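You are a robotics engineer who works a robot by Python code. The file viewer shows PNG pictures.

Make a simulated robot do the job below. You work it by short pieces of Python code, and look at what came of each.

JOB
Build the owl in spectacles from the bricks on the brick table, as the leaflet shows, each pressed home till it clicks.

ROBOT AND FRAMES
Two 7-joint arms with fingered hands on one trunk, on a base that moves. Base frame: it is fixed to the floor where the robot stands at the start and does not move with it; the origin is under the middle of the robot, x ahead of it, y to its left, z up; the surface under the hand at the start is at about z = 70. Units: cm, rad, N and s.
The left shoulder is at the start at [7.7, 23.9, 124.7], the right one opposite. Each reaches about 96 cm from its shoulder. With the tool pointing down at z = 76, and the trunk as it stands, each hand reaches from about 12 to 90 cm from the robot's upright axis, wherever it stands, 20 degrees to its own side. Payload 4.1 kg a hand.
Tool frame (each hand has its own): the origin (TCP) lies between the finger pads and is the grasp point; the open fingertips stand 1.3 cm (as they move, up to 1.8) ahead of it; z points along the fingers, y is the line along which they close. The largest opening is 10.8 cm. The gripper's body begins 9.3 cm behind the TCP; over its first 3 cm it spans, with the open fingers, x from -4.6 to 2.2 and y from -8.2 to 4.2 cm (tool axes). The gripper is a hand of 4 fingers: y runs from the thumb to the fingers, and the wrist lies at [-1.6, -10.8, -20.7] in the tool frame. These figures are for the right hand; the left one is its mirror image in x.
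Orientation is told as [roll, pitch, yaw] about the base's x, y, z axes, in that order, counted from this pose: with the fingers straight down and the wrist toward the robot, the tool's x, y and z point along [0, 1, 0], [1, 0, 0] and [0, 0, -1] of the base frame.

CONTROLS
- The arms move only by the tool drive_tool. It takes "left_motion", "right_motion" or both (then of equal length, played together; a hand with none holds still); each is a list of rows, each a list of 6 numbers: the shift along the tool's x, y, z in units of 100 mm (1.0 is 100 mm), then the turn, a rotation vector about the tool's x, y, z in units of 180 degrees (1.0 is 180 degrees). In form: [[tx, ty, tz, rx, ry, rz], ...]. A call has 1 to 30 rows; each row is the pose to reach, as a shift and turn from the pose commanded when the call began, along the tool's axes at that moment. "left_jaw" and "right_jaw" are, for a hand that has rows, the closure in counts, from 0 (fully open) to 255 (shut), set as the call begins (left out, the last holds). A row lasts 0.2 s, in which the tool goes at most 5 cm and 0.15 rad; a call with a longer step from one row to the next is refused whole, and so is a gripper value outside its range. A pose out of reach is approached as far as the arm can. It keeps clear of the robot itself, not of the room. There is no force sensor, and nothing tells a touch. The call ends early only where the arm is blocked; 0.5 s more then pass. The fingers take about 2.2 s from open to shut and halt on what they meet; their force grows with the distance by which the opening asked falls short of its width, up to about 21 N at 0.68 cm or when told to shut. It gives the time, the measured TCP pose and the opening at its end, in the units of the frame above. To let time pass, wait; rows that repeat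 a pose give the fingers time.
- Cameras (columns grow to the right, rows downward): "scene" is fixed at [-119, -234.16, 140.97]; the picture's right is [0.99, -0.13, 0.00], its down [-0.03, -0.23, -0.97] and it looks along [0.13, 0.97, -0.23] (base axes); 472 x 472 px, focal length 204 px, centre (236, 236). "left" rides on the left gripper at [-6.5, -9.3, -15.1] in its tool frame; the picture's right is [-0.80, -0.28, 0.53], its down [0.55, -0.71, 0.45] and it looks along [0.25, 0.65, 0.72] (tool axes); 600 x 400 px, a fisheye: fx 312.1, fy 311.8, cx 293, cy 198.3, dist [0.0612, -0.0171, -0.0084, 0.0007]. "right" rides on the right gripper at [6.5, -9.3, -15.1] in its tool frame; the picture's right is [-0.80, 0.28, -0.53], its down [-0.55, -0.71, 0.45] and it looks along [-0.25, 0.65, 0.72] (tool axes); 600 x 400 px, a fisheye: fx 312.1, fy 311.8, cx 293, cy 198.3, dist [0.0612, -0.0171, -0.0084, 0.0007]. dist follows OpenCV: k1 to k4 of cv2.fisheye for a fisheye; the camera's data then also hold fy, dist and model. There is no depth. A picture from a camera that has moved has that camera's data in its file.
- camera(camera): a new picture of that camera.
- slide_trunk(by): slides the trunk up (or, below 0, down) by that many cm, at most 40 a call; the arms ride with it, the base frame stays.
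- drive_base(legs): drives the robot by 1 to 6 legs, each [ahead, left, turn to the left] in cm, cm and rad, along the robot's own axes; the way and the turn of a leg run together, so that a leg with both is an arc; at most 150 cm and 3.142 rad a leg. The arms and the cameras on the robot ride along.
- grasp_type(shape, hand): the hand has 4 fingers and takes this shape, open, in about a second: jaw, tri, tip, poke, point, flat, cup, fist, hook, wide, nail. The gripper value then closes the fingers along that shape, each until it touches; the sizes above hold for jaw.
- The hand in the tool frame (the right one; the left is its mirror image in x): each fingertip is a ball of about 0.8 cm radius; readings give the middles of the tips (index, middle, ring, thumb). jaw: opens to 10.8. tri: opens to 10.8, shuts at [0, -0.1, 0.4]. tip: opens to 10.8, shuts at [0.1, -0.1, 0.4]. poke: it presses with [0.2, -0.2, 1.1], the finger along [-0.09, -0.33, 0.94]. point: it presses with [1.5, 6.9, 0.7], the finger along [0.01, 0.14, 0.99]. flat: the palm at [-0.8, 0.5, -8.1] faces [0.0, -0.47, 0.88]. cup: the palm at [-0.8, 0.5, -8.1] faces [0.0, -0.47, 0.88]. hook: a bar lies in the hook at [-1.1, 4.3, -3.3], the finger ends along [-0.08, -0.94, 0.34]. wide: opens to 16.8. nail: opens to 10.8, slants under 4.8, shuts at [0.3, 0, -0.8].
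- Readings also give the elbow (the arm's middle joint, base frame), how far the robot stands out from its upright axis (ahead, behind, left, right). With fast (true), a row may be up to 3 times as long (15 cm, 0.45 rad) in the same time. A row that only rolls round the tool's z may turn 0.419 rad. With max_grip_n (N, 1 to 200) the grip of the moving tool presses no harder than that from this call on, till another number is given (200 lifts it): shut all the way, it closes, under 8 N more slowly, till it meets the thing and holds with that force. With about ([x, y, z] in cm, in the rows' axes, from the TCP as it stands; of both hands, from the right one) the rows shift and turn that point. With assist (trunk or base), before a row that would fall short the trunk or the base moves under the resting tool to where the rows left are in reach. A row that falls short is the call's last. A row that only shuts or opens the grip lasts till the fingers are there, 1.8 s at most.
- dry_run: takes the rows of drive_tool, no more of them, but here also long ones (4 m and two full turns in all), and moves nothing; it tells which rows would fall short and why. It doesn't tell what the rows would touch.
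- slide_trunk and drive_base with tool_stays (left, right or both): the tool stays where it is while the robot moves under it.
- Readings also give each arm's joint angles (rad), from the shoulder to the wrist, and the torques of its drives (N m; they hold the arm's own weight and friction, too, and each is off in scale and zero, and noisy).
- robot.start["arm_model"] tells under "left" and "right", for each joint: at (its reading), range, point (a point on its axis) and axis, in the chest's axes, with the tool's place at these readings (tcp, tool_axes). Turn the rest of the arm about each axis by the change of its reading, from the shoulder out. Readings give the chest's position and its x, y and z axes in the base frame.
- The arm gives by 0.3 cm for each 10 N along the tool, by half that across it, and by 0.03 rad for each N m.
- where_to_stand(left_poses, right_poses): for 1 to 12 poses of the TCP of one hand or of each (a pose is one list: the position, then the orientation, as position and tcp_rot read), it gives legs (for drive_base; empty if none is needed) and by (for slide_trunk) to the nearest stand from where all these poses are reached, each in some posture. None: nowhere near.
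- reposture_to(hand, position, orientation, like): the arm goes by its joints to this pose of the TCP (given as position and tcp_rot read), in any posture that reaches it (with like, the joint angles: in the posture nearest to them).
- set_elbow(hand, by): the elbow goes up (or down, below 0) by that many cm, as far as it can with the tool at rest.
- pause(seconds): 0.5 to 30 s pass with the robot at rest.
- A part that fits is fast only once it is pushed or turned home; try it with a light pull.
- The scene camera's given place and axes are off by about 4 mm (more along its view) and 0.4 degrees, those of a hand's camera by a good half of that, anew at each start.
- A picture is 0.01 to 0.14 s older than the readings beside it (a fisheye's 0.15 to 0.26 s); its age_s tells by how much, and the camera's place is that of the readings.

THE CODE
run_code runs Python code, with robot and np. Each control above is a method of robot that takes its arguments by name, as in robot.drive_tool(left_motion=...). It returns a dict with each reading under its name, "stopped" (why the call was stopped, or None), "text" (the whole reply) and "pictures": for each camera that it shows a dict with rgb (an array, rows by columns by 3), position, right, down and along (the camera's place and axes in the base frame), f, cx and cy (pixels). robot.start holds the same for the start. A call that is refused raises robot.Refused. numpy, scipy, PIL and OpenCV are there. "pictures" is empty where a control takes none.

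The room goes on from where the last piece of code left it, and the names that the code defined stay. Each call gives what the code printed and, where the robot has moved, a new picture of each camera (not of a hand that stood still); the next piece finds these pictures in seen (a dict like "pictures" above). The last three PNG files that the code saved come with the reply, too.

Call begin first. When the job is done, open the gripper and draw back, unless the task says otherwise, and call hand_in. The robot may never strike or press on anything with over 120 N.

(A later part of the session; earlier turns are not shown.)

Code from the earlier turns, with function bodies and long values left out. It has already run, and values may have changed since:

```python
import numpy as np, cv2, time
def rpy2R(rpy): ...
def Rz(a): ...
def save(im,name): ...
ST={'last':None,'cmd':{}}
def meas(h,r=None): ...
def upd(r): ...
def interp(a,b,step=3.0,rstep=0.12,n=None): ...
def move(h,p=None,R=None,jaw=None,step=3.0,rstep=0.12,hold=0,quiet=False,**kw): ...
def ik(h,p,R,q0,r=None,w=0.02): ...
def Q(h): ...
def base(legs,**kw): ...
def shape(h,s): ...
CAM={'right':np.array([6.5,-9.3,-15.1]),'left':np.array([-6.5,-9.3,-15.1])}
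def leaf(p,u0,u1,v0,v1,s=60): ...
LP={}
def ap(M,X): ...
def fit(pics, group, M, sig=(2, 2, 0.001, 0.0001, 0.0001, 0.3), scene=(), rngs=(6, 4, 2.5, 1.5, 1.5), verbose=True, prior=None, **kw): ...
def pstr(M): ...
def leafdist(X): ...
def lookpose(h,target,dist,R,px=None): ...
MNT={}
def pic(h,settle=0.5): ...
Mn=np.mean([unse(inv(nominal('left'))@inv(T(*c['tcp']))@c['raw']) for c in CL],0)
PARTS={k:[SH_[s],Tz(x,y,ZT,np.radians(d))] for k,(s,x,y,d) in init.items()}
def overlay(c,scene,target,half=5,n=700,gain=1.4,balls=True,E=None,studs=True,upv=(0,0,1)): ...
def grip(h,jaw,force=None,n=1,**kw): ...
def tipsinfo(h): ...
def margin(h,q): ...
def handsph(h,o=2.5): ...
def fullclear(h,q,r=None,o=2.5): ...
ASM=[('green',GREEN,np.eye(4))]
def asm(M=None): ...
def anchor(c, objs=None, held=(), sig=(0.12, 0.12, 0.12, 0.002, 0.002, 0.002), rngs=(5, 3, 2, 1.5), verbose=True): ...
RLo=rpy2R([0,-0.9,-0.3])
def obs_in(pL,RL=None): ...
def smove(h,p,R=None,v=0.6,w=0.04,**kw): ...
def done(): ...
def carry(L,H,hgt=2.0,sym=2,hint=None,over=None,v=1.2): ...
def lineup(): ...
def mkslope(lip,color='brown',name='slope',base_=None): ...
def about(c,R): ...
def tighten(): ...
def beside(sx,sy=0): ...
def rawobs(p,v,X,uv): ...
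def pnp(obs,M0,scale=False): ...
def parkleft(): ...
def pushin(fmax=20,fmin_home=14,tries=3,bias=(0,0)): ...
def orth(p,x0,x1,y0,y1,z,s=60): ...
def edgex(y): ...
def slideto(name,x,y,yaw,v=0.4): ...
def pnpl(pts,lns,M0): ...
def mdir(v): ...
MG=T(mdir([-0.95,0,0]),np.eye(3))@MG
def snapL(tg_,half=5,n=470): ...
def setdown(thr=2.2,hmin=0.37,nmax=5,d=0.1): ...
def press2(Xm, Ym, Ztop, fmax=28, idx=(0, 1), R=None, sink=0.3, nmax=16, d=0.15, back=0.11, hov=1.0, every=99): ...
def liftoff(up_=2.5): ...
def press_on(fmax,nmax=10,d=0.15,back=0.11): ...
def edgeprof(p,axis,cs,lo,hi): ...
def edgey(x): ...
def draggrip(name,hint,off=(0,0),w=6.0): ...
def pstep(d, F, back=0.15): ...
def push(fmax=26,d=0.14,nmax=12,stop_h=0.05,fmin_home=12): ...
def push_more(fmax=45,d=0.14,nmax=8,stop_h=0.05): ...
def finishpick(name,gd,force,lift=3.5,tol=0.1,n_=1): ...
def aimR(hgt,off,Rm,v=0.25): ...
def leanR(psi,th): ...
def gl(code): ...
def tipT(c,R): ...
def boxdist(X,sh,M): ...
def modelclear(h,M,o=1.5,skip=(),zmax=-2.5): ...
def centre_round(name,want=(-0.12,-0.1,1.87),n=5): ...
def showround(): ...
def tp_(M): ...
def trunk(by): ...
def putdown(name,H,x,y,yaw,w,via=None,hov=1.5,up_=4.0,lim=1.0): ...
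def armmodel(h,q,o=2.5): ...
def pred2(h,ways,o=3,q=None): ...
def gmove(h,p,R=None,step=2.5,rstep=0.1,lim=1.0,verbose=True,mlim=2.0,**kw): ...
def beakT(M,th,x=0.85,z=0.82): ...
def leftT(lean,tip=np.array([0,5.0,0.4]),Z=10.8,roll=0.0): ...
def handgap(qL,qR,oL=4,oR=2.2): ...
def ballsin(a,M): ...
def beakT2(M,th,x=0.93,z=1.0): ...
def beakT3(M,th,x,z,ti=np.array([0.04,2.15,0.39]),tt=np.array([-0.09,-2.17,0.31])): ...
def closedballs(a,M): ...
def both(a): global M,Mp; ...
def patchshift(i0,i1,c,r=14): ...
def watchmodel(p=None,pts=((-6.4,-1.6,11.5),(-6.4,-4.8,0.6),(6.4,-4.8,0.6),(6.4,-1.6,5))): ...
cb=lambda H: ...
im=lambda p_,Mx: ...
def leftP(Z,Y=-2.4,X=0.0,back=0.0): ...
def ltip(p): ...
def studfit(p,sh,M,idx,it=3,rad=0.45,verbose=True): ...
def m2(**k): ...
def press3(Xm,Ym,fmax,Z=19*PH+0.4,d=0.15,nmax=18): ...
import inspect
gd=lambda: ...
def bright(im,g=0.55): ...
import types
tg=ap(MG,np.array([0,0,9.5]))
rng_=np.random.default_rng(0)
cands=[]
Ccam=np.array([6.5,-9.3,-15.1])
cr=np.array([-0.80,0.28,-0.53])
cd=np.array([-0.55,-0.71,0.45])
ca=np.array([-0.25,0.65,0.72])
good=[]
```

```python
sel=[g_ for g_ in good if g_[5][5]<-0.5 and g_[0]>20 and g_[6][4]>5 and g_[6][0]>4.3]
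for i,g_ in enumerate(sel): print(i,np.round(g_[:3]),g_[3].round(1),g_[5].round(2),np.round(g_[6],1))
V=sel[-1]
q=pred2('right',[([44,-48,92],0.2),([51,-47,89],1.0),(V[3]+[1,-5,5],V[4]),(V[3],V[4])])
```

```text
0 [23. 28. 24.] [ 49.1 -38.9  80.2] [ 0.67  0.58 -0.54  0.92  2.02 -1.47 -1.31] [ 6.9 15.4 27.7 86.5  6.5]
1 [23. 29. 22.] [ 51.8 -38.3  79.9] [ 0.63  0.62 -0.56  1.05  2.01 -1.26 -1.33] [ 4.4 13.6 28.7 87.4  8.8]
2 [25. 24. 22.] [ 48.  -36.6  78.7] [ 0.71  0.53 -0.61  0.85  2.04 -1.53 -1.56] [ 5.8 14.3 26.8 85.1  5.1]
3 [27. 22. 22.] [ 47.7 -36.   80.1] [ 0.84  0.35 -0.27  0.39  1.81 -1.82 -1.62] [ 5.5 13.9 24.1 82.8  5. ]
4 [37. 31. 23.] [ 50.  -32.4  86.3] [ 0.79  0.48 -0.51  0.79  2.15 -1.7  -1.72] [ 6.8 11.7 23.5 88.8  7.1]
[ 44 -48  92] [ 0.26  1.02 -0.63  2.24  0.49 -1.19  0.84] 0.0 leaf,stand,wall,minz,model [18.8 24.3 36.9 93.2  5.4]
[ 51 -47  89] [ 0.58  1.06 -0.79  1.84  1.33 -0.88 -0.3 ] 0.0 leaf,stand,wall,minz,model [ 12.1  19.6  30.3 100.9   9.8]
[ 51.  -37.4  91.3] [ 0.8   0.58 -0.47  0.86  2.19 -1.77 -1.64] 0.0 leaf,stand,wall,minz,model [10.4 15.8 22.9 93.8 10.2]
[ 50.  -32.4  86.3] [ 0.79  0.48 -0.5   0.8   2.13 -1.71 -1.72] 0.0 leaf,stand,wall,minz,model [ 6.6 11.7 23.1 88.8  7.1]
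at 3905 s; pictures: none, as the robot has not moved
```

```python
gmove('right',[44,-48,92],[0,0,0.2],mlim=3); gmove('right',[51,-47,89],[0,0,1.0],mlim=3)
gmove('right',V[3]+[1,-5,5],V[4],mlim=3,lim=3); gmove('right',V[3]+[0,-1,0],V[4],mlim=3,lim=3,step=1.5)
a=pic('right'); a2=anchor(a,sig=(.3,.3,.3,.005,.005,.005),rngs=(9,6,4,2.5,1.5))
c=ap(MG,np.array([0,0,7.5]))
save(np.hstack([bright(overlay(a2,[],c,9,900,balls=False,studs=False),0.7),bright(overlay(a2,asm(),c,9,900,balls=False,studs=False),0.7)]),'a.png')
```

```text
right [ 43.91 -47.89  91.58] [ 0.251  1.023 -0.646  2.246  0.475 -1.185  0.85 ] [ 19.4  26.1  37.7 100.    9.6]
right [ 50.89 -46.77  88.77] [ 0.607  1.087 -0.853  1.862  1.332 -0.833 -0.274] [ 12.5  19.9  30.6 105.2  11.6]
right [ 51.04 -37.28  90.99] [ 0.803  0.607 -0.538  0.881  2.257 -1.737 -1.653] [10.5 15.9 23.1 93.7 10. ]
right [ 49.93 -33.58  86.04] [ 0.796  0.52  -0.592  0.806  2.224 -1.684 -1.74 ] [ 7.3 12.4 23.6 88.8  6.8]
 anchor right shift at model [ 0.085 -0.041  0.037] rot [-0.01  0.6  -0.41] n 2219 med 0.21
at 3928 s; pictures: scene, right, a.png
```

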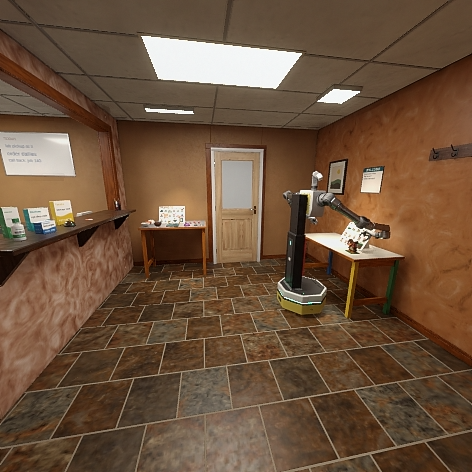

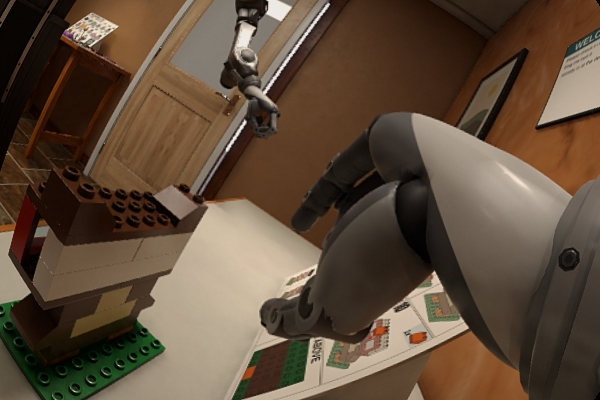

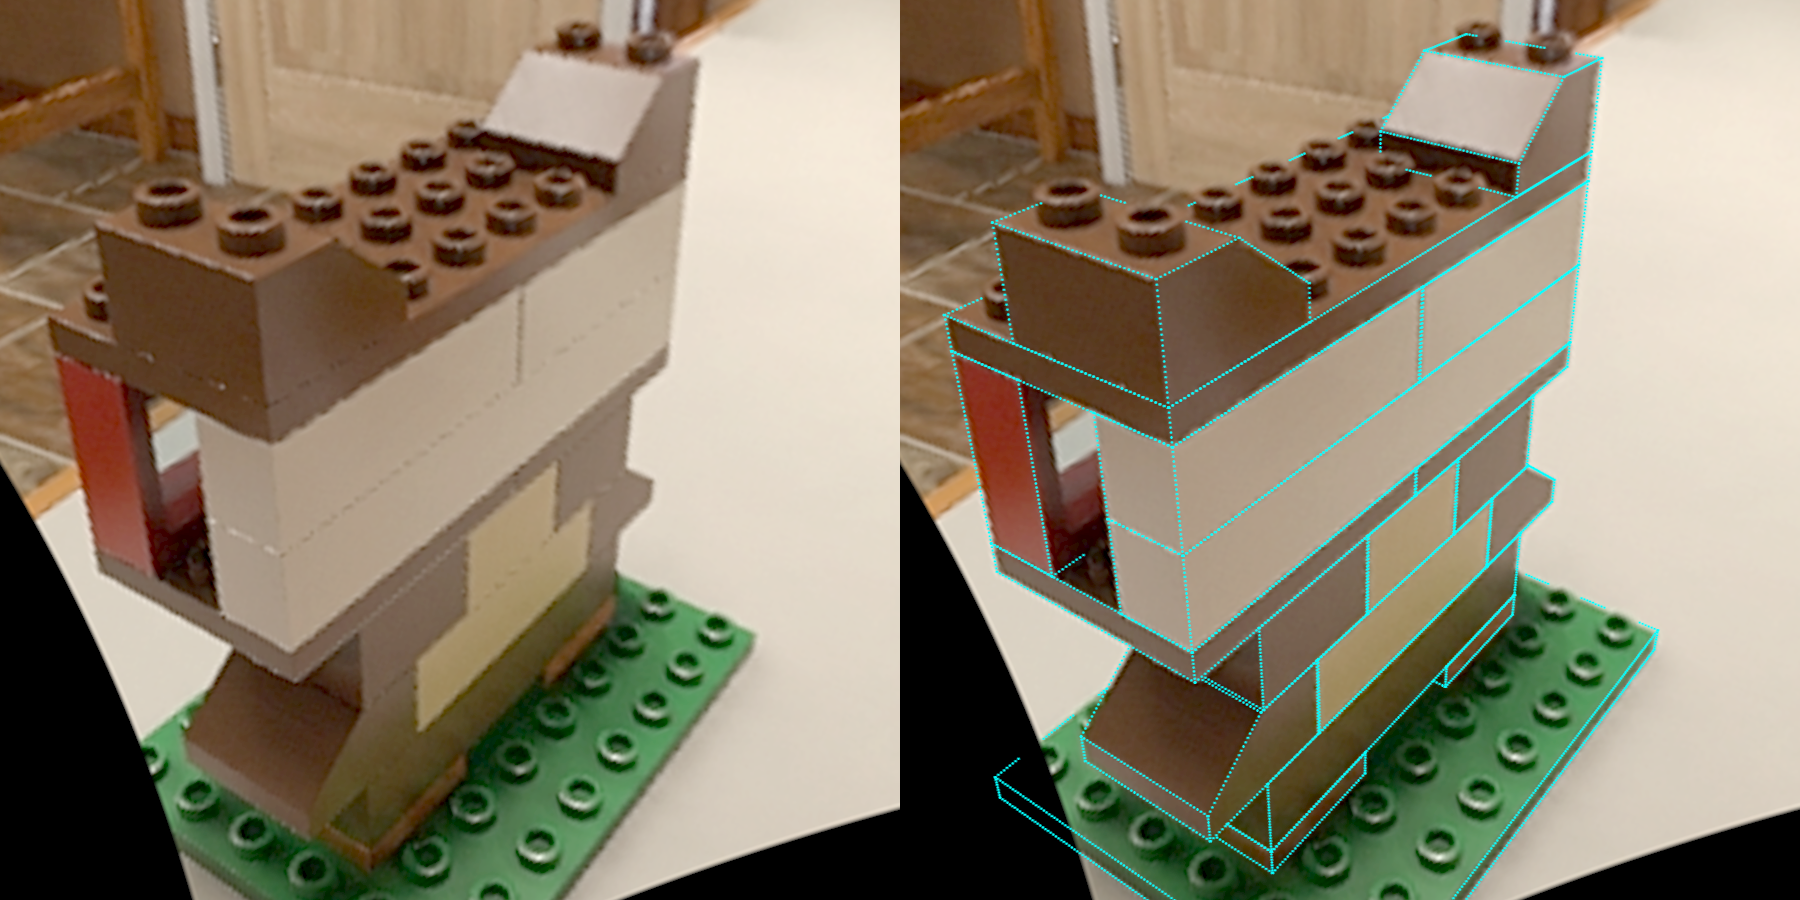

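```python
ps=[pic('right',0) for i in range(5)]
am=dict(a2); am['rgb']=np.mean([p['rgb'].astype(float) for p in ps],0).astype(np.uint8)
save(np.hstack([bright(overlay(am,[],ap(MG,np.array([x,1.0,12.3])),3.2,800,balls=False,studs=False),0.7) for x in (4.8,-4.8)]),'a.png')
save(np.hstack([leaf(LP[(u,21)],u-4.3,u+4.3,17.5,27,s=48) for u in (5,13,21,29,37)]),'b.png')
save(np.hstack([leaf(LP[(u,13)],u-4.3,u+4.3,9,18.5,s=48) for u in (5,13,21,29,37)]),'c.png')
```

```text
at 3928 s; pictures: a.png
```

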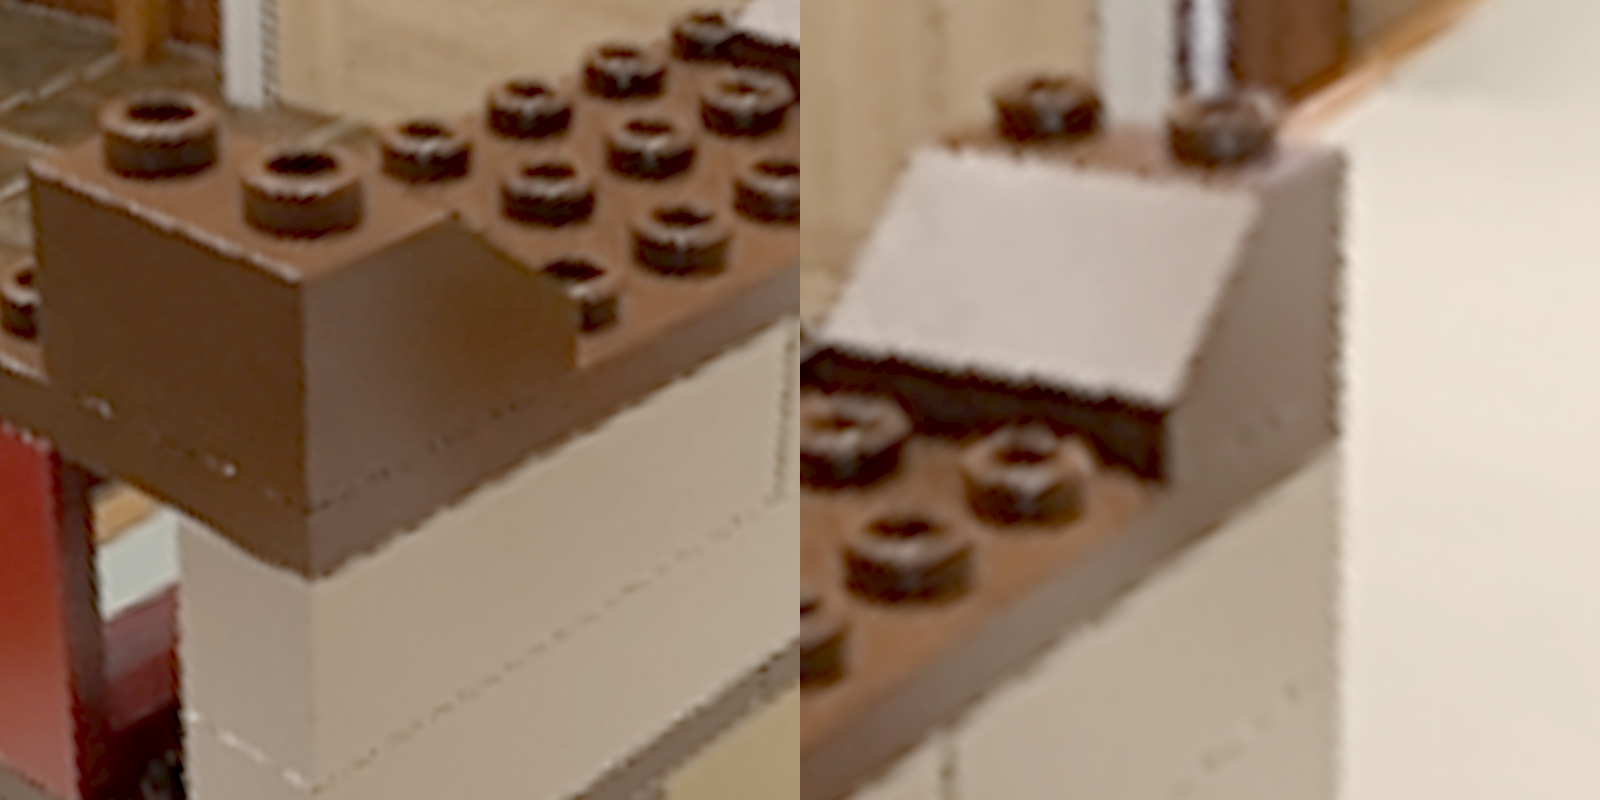

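```python
r1=[leaf(LP[(u,21)],u-4.3,u+4.3,17.5,27,s=60) for u in (5,13,21,29,37)]
r2=[leaf(LP[(u,13)],u-4.3,u+4.3,9,18.5,s=60) for u in (5,13,21,29,37)]
al=r1+r2
save(np.vstack([np.hstack(al[0:3]),np.hstack(al[3:6])]),'b.png'); save(np.vstack([np.hstack(al[6:8]),np.hstack(al[8:10])]),'c.png')
```

```text
Traceback (most recent call last):
  File "code370", line 4, in <module>
    save(np.vstack([np.hstack(al[0:3]),np.hstack(al[3:6])]),'b.png'); save(np.vstack([np.hstack(al[6:8]),np.hstack(al[8:10])]),'c.png')
         ~~~~~~~~~^^^^^^^^^^^^^^^^^^^^^^^^^^^^^^^^^^^^^^^^^
ValueError: all the input array dimensions except for the concatenation axis must match exactly, but along dimension 1, the array at index 0 has size 1548 and the array at index 1 has size 1546
at 3928 s; pictures: none, as the robot has not moved
```

```python
al=[x[:568,:514] for x in al]
save(np.vstack([np.hstack(al[0:3]),np.hstack(al[3:6])]),'b.png'); save(np.vstack([np.hstack(al[6:8]),np.hstack(al[8:10])]),'c.png')
```

```text
at 3928 s; pictures: b.png, c.png
```

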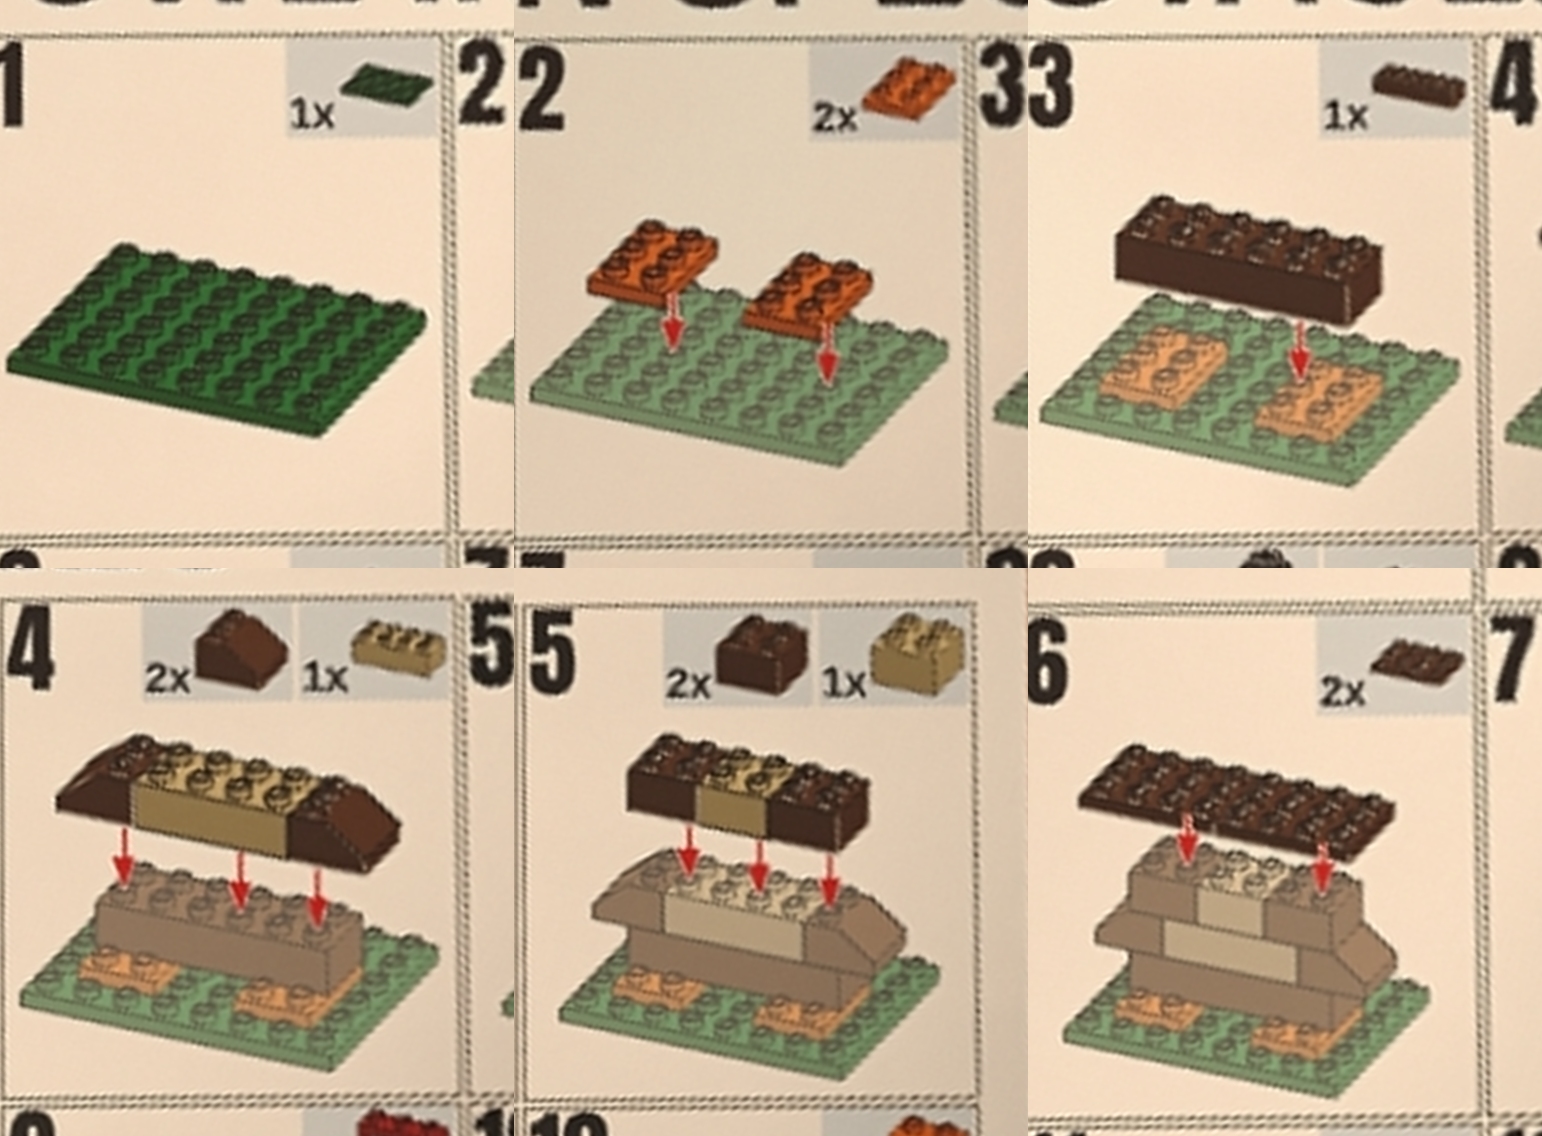

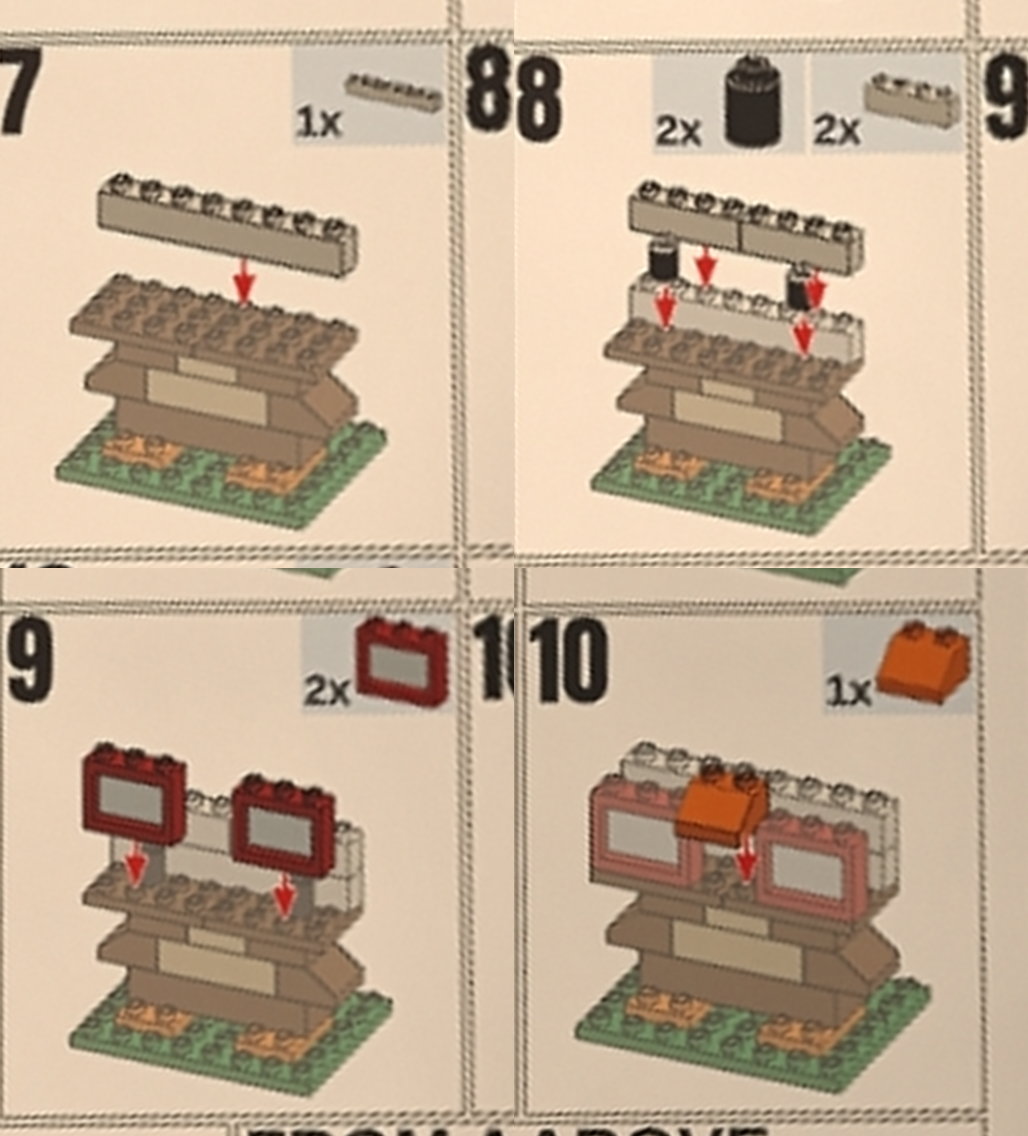

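```python
print(len(ASM),list(PARTS))
gmove('right',V[3]+[1,-5,5],V[4],mlim=3,lim=3,step=1.5); gmove('right',[51,-47,89],[0,0,1.0],mlim=3,lim=3); gmove('right',[44,-48,92],[0,0,0.2],mlim=3)
cands=[]
tg=ap(MG,np.array([0,-1.5,7.5]))
for it in range(2500):
    yaw=rng_.uniform(-0.6,0.9); R=Rz(yaw)@rpy2R([rng_.uniform(-0.5,0.5),rng_.uniform(-1.0,0.1),0])
    u,v=rng_.uniform(130,190),rng_.uniform(150,250); th=np.hypot(u-293,v-198)/312; ph=np.arctan2(v-198,u-293)
    dt=np.sin(th)*(np.cos(ph)*cr+np.sin(ph)*cd)+np.cos(th)*ca; dw=R@dt; dist=rng_.uniform(19,24)
    C=tg-dist*dw; p=C-R@Ccam; dm=MG[:3,:3].T@(-dw); az=np.degrees(np.arctan2(dm[1],dm[0])); el=np.degrees(np.arcsin(dm[2]))
    if el>24 or el<8 or not(-75<az<-50): continue
    Cs,rs=handsph('right',3); X=Cs@R.T+p
    if (X[:,2]-rs).min()<75 or min((boxdist(X,s,MG@L_)-rs).min() for n,s,L_ in ASM)<4.5: continue
    q=Q('right')
    for pp,RR in interp(ST['cmd']['right'],(p,R),6,0.25): q,e=ik('right',pp,RR,q)
    c=list(fullclear('right',q))+[armmodel('right',q)]
    if e<0.05 and c[3]>77 and c[4]>4.5 and np.min(margin('right',q))>0.1: cands.append((az,el,dist,p,R,q,c))
for i,g_ in enumerate(cands[:25]): print(i,np.round(g_[:3]),g_[3].round(1),g_[5].round(2),np.round(g_[6],1))
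```

```text
23 []
right [ 51.16 -37.27  91.21] [ 0.81   0.613 -0.545  0.883  2.265 -1.735 -1.649] [10.5 15.9 22.9 94.1 10.3]
right [ 50.97 -46.97  88.71] [ 0.651  1.121 -0.929  1.864  1.349 -0.775 -0.26 ] [ 12.7  20.1  30.6 105.3  11.8]
right [ 44.   -47.93  91.86] [ 0.291  1.082 -0.71   2.251  0.476 -1.141  0.918] [ 19.4  26.2  37.6 102.    9.8]
at 3946 s; pictures: scene, right
```

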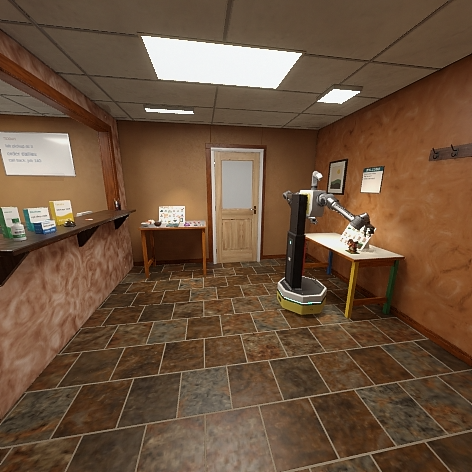

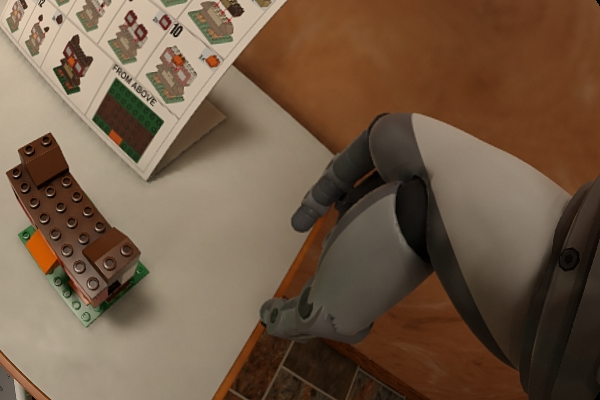

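```python
obs_in([35,-14,86])
pred2('left',[([32,-18,83],RLo)])
gmove('left',[32,-18,83],RLo,mlim=3.5)
ps=[pic('left')]+[pic('left',0) for i in range(4)]
b=dict(ps[0]); b['rgb']=np.mean([p['rgb'].astype(float) for p in ps],0).astype(np.uint8)
b2=anchor(b,sig=(.3,.3,.3,.005,.005,.005),rngs=(9,6,4,2.5,1.5))
c=ap(MG,np.array([0,-1,7.3]))
save(np.hstack([bright(overlay(b2,[],c,9,900,balls=False,studs=False),0.7),bright(overlay(b2,asm(),c,9,900,balls=False,studs=False),0.7)]),'a.png')
```

```text
left [ 35.09 -14.1   85.81] [-0.016  0.572 -1.073  1.836 -1.534 -0.799  1.897] [-1.88, 23.34, 95.44] [20.4 23.2 48.5 79.8]
[ 32 -18  83] [-0.04  0.48 -1.14  1.74 -1.63 -0.85  1.93] 0.0 leaf,stand,wall,minz,model [20.8 24.3 49.5 76.9  8.5]
left [ 32.07 -18.08  83.06] [-0.042  0.48  -1.133  1.738 -1.634 -0.852  1.93 ] [21.8 26.4 51.6 77.1  8.8]
 anchor left shift at model [-0.052  0.082 -0.057] rot [0.01 0.2  0.28] n 2299 med 0.17
at 3954 s; pictures: scene, left, a.png
```

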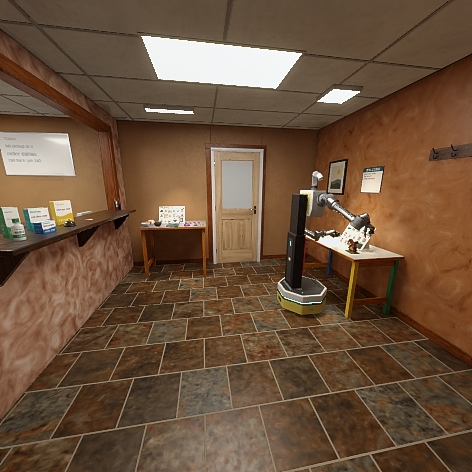

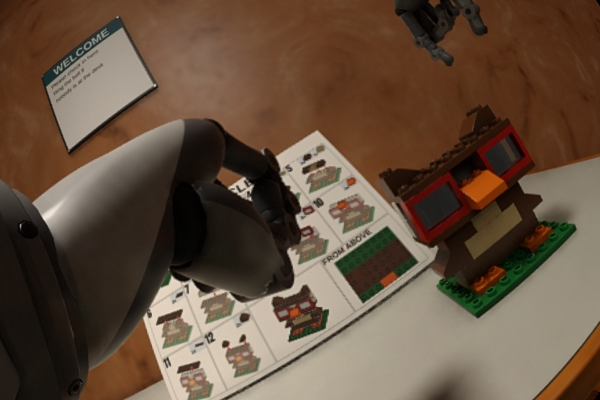

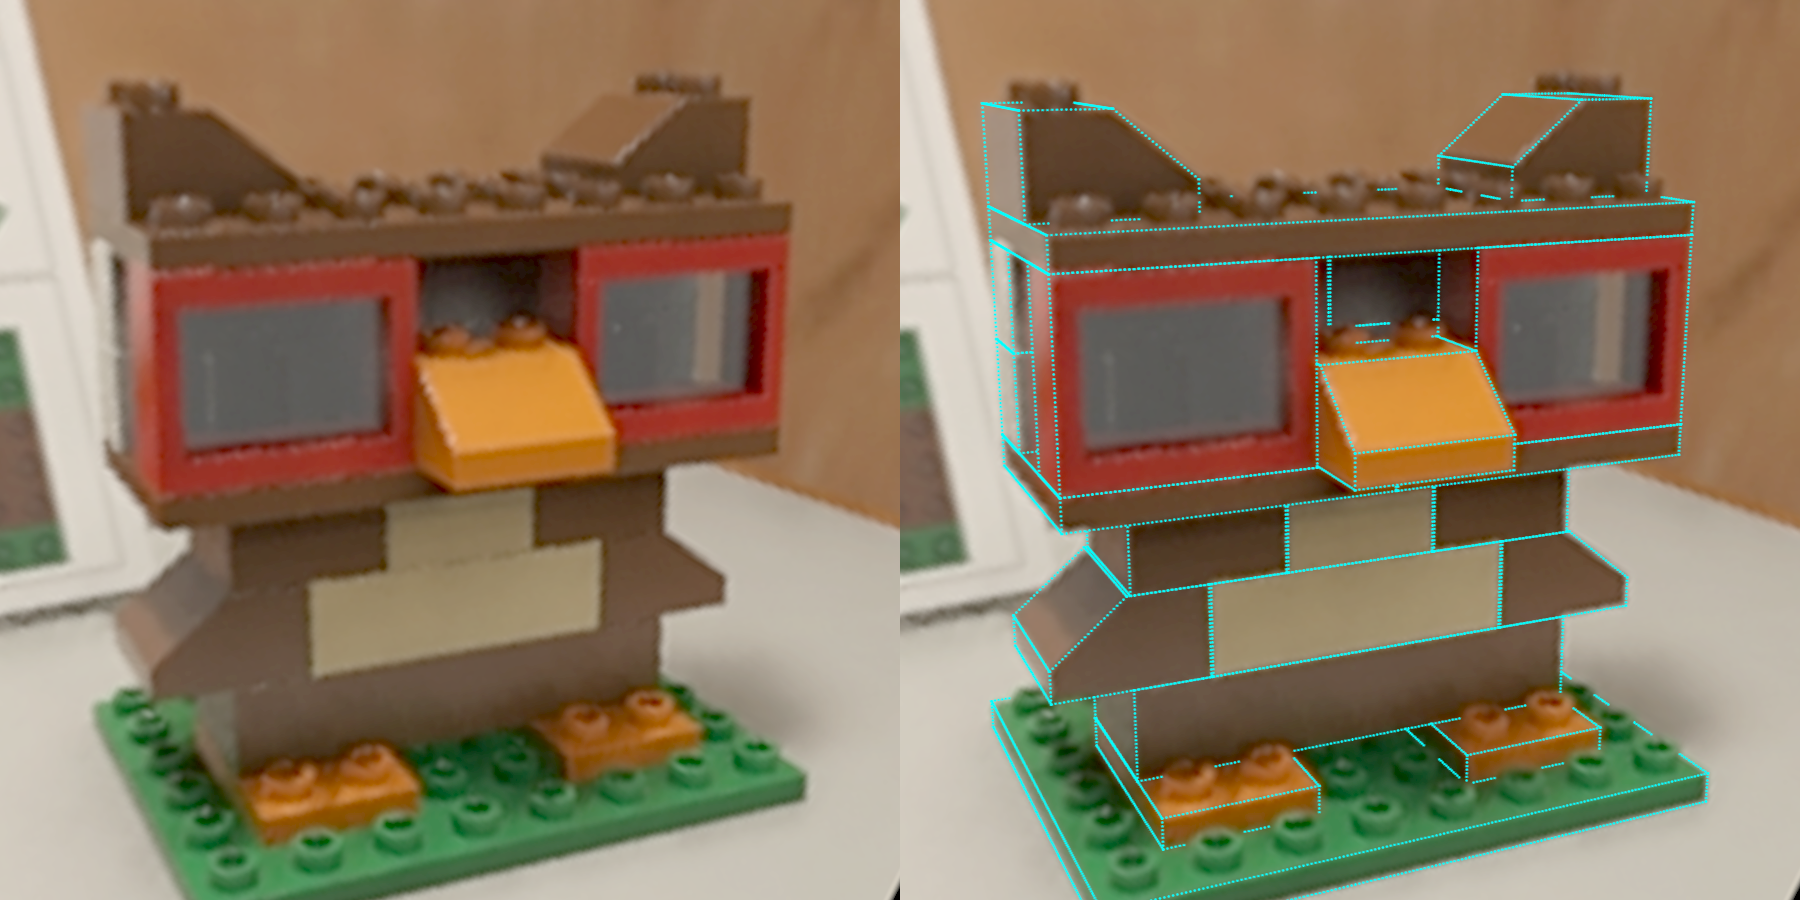

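```python
ps=[pic('left',0) for i in range(12)]
b3=dict(b2); b3['rgb']=np.mean([p['rgb'].astype(float) for p in ps],0).astype(np.uint8)
ims=[]; ims2=[]
for x in (-4,4):
    c=ap(MG,np.array([x,-0.8,9.0])); im_=overlay(b3,[],c,3,600,balls=False,studs=False).astype(float)
    g_=im_.mean(2); lo,hi=np.percentile(g_[200:380,250:420],[1,99]); ims.append(np.repeat((np.clip((g_-lo+3)/(hi-lo+8),0,1)*255).astype(np.uint8)[...,None],3,2))
    ims2.append(overlay(b3,[(s,MG@L_) for n,s,L_ in ASM if n in('kA','kB')],c,3,600,balls=False,studs=False))
save(np.vstack([np.hstack(ims),np.hstack(ims2)]),'a.png')
```

```text
at 3954 s; pictures: a.png
```

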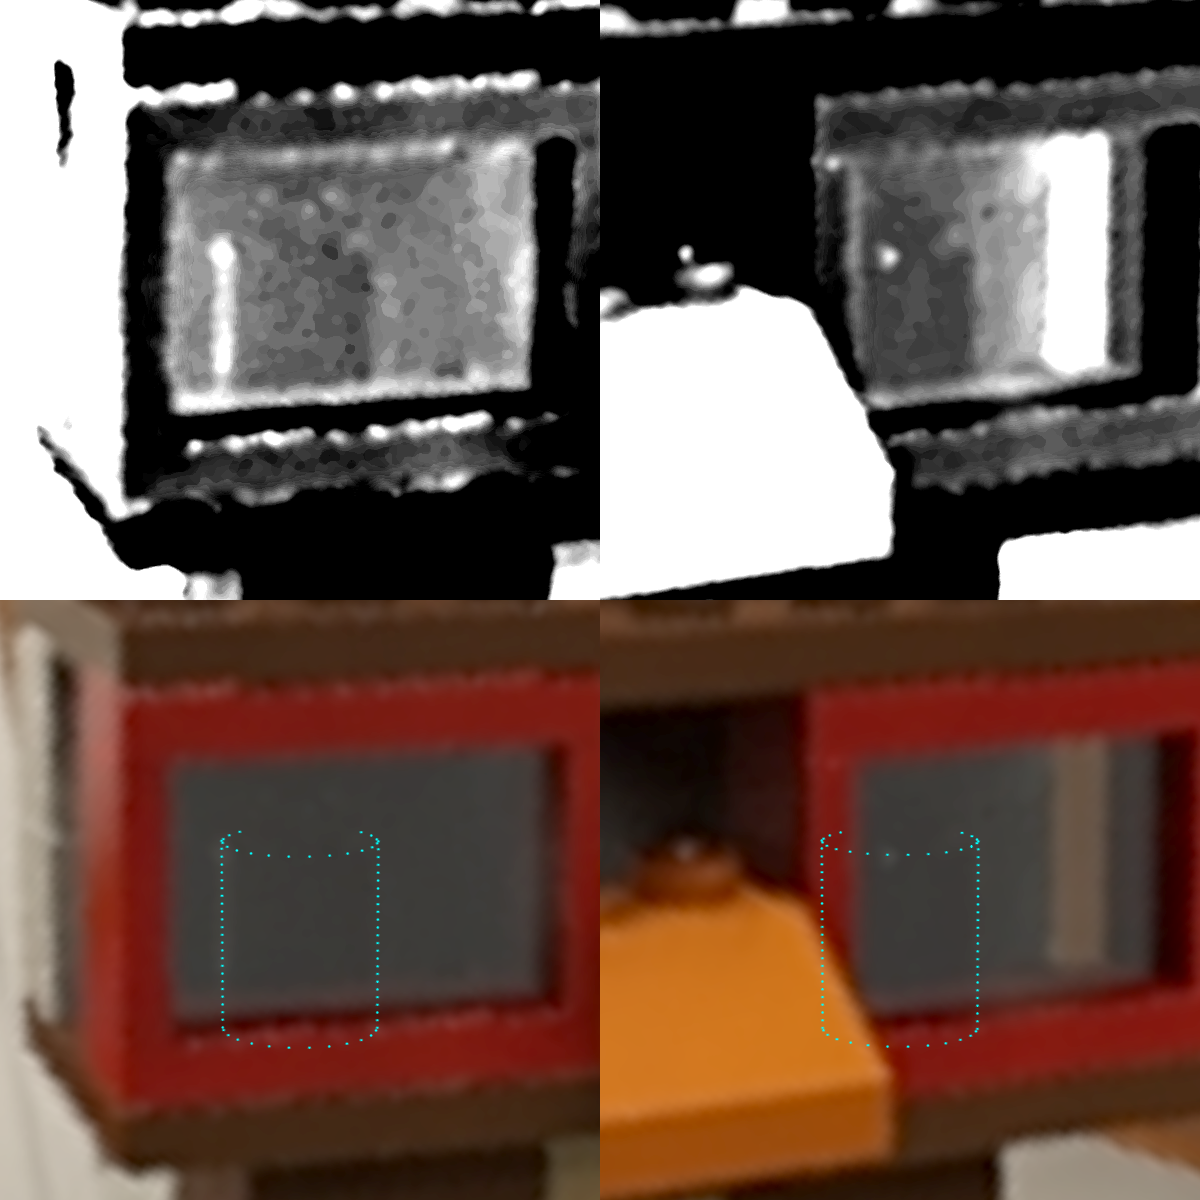

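```python
gmove('left',[33,-12,87],RLo,mlim=3.5); parkleft()
pred2('right',[([36,-50,96],0.0),([22,-48,96],-0.1)])
gmove('right',[36,-50,96],[0,0,0.0],mlim=3.5); gmove('right',[22,-48,96],[0,0,-0.1],mlim=3.5)
shape('right','jaw'); grip('right',0,force=200,n=3)
shape('left','jaw'); grip('left',0,force=200,n=3)
upd(robot.pause(seconds=2))
print(meas('left')[0],meas('right')[0]); tipsinfo('left'); tipsinfo('right')
a=pic('right')
Mn=fit([a],[(s,L_) for n,s,L_ in ASM],MG,sig=(1,1,1e-3,1e-4,1e-4,0.1),rngs=(8,5,3,2,1.5),verbose=False); print(pstr(Mn),pstr(MG))
save(bright(overlay(a,[],ap(MG,np.array([0,0,7.])),14,800,balls=False,studs=False),0.75),'a.png')
```

```text
left [ 32.85 -12.03  86.98] [-0.068  0.637 -1.065  1.915 -1.545 -0.799  1.897] [22.9 25.5 50.7 80.9 15.1]
left [-0.819  1.553 -0.288  2.133 -1.002 -0.522  2.32 ]
[ 36 -50  96] [ 0.07  0.11  0.05  2.46  0.11 -1.88  0.07] 0.0 leaf,stand,wall,minz,model [21.1 27.7 38.9 84.8 11. ]
[ 22 -48  96] [ 0.03 -0.35  0.15  2.46 -0.37 -1.88 -0.34] 9.38 leaf,stand,wall,minz,model [28.9 34.6 47.  85.6 10.9]
right [ 35.77 -49.88  95.89] [-0.019  0.639 -0.225  2.512  0.337 -1.658  0.634] [28.2 33.9 45.8 89.6 13.6]
Traceback (most recent call last):
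  File "code375", line 3, in <module>
    gmove('right',[36,-50,96],[0,0,0.0],mlim=3.5); gmove('right',[22,-48,96],[0,0,-0.1],mlim=3.5)
                                                   ~~~~~^^^^^^^^^^^^^^^^^^^^^^^^^^^^^^^^^^^^^^^^^
  File "code262", line 6, in gmove
    if min(c[:3])<lim or e>0.5 or c[4]<mlim or c[3]<73: raise Short('predicted clearance %s at %s q %s'%(np.round(c,1),pp.round(1),q.round(2)))
                                                        ^^^^^^^^^^^^^^^^^^^^^^^^^^^^^^^^^^^^^^^^^^^^^^^^^^^^^^^^^^^^^^^^^^^^^^^^^^^^^^^^^^^^^^^
Short: predicted clearance [29.5 35.2 48.2 86.7 13.1] at [ 31.3 -49.3  96. ] q [ 0.25 -0.35  0.4   2.46 -0.22 -1.95 -0.5 ]
at 3965 s; pictures: scene, right, left
```

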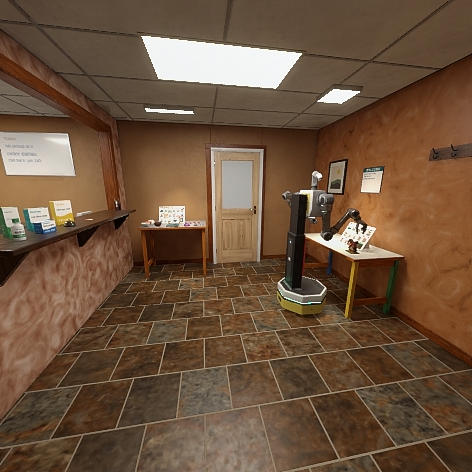

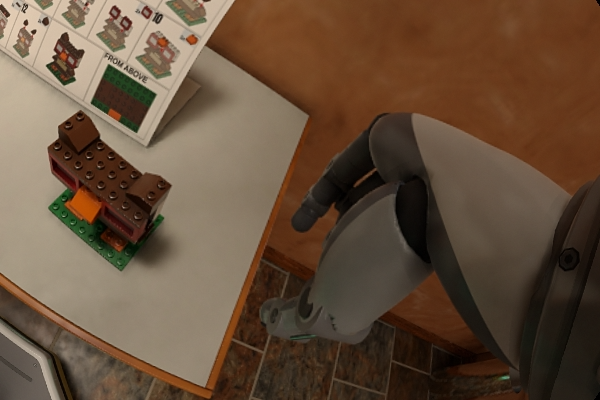

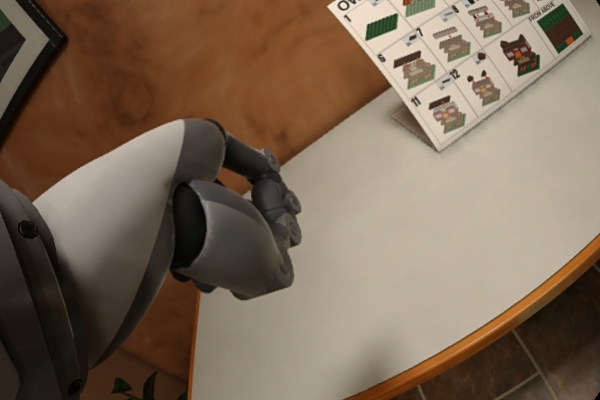

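```python
shape('right','jaw'); grip('right',0,force=200,n=3)
shape('left','jaw'); grip('left',0,force=200,n=3)
r=base([[-12.,0.,0.]]); 
upd(robot.pause(seconds=2))
print(meas('left')[0],meas('right')[0],ST['last']['robot x, y, heading']); tipsinfo('left'); tipsinfo('right')
a=pic('right')
Mn=fit([a],[(s,L_) for n,s,L_ in ASM],MG,sig=(1,1,1e-3,1e-4,1e-4,0.1),rngs=(8,5,3,2,1.5),verbose=False); print(pstr(Mn),pstr(MG))
save(bright(overlay(a,[],ap(MG,np.array([0,0,7.])),14,800,balls=False,studs=False),0.75),'a.png')
```

```text
None [-21.85, -19.26, 0.004] [12.48, 27.07, 90.2] [21.34, -49.73, 95.73]
[12.47 27.07 90.22] [ 21.31 -49.74  95.76] [-21.83, -19.26, 0.004]
w 10.55 [[-0.89, 5.88, 0.44], [1.04, 6.17, 0.41], [2.68, 6.15, 0.01], [0.68, -6.13, 0.19]]
w 10.53 [[0.95, 6.06, 0.4], [-1.05, 6.04, 0.4], [-2.78, 6.15, 0.14], [-0.69, -6.13, 0.2]]
[39.937 -33.875 69.994 | 0.0 -0.0 -95.69] [40.008 -33.952 69.995 | 0.0 -0.0 -95.95]
at 3973 s; pictures: scene, right, left, a.png
```

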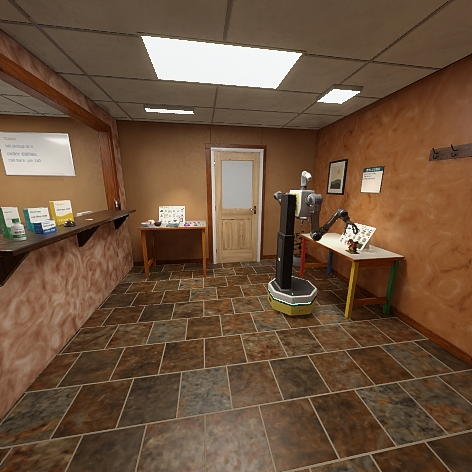

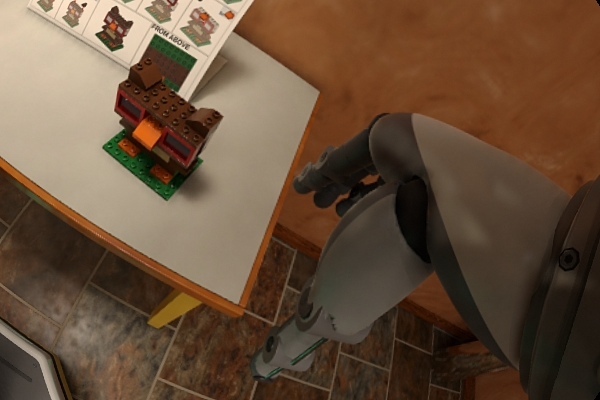

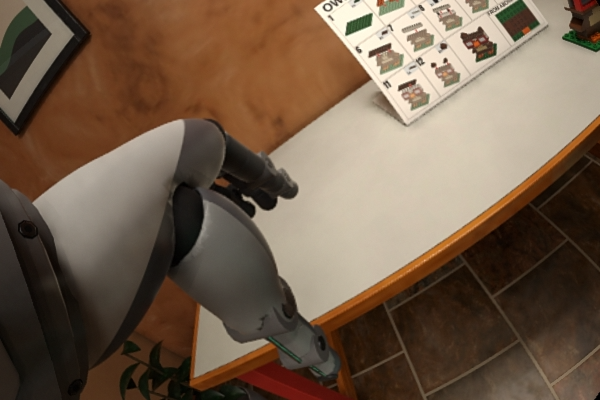

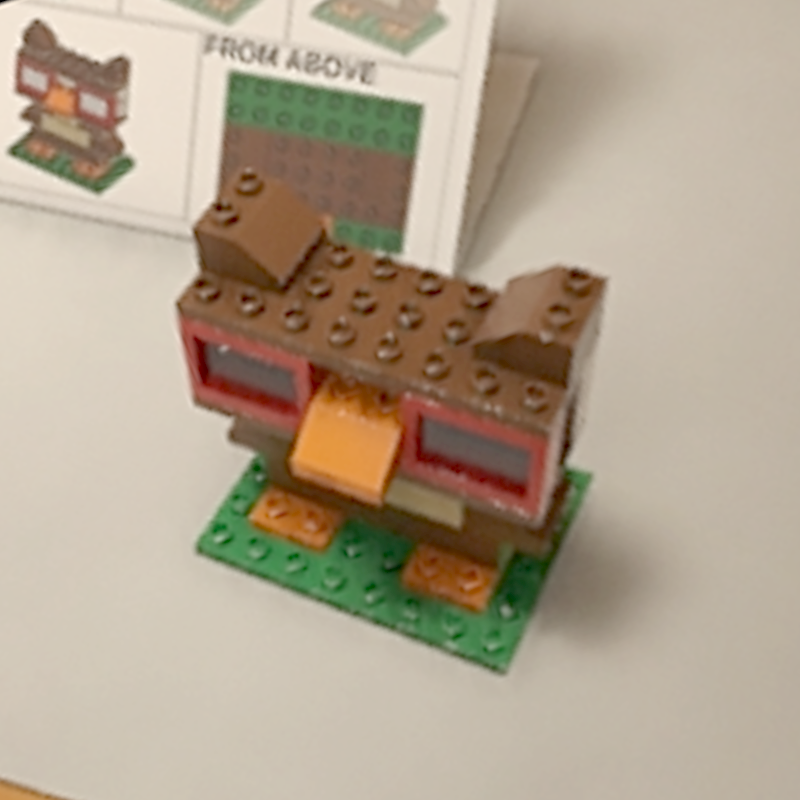

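Request:
hand_in()

```text
Handed in.
```

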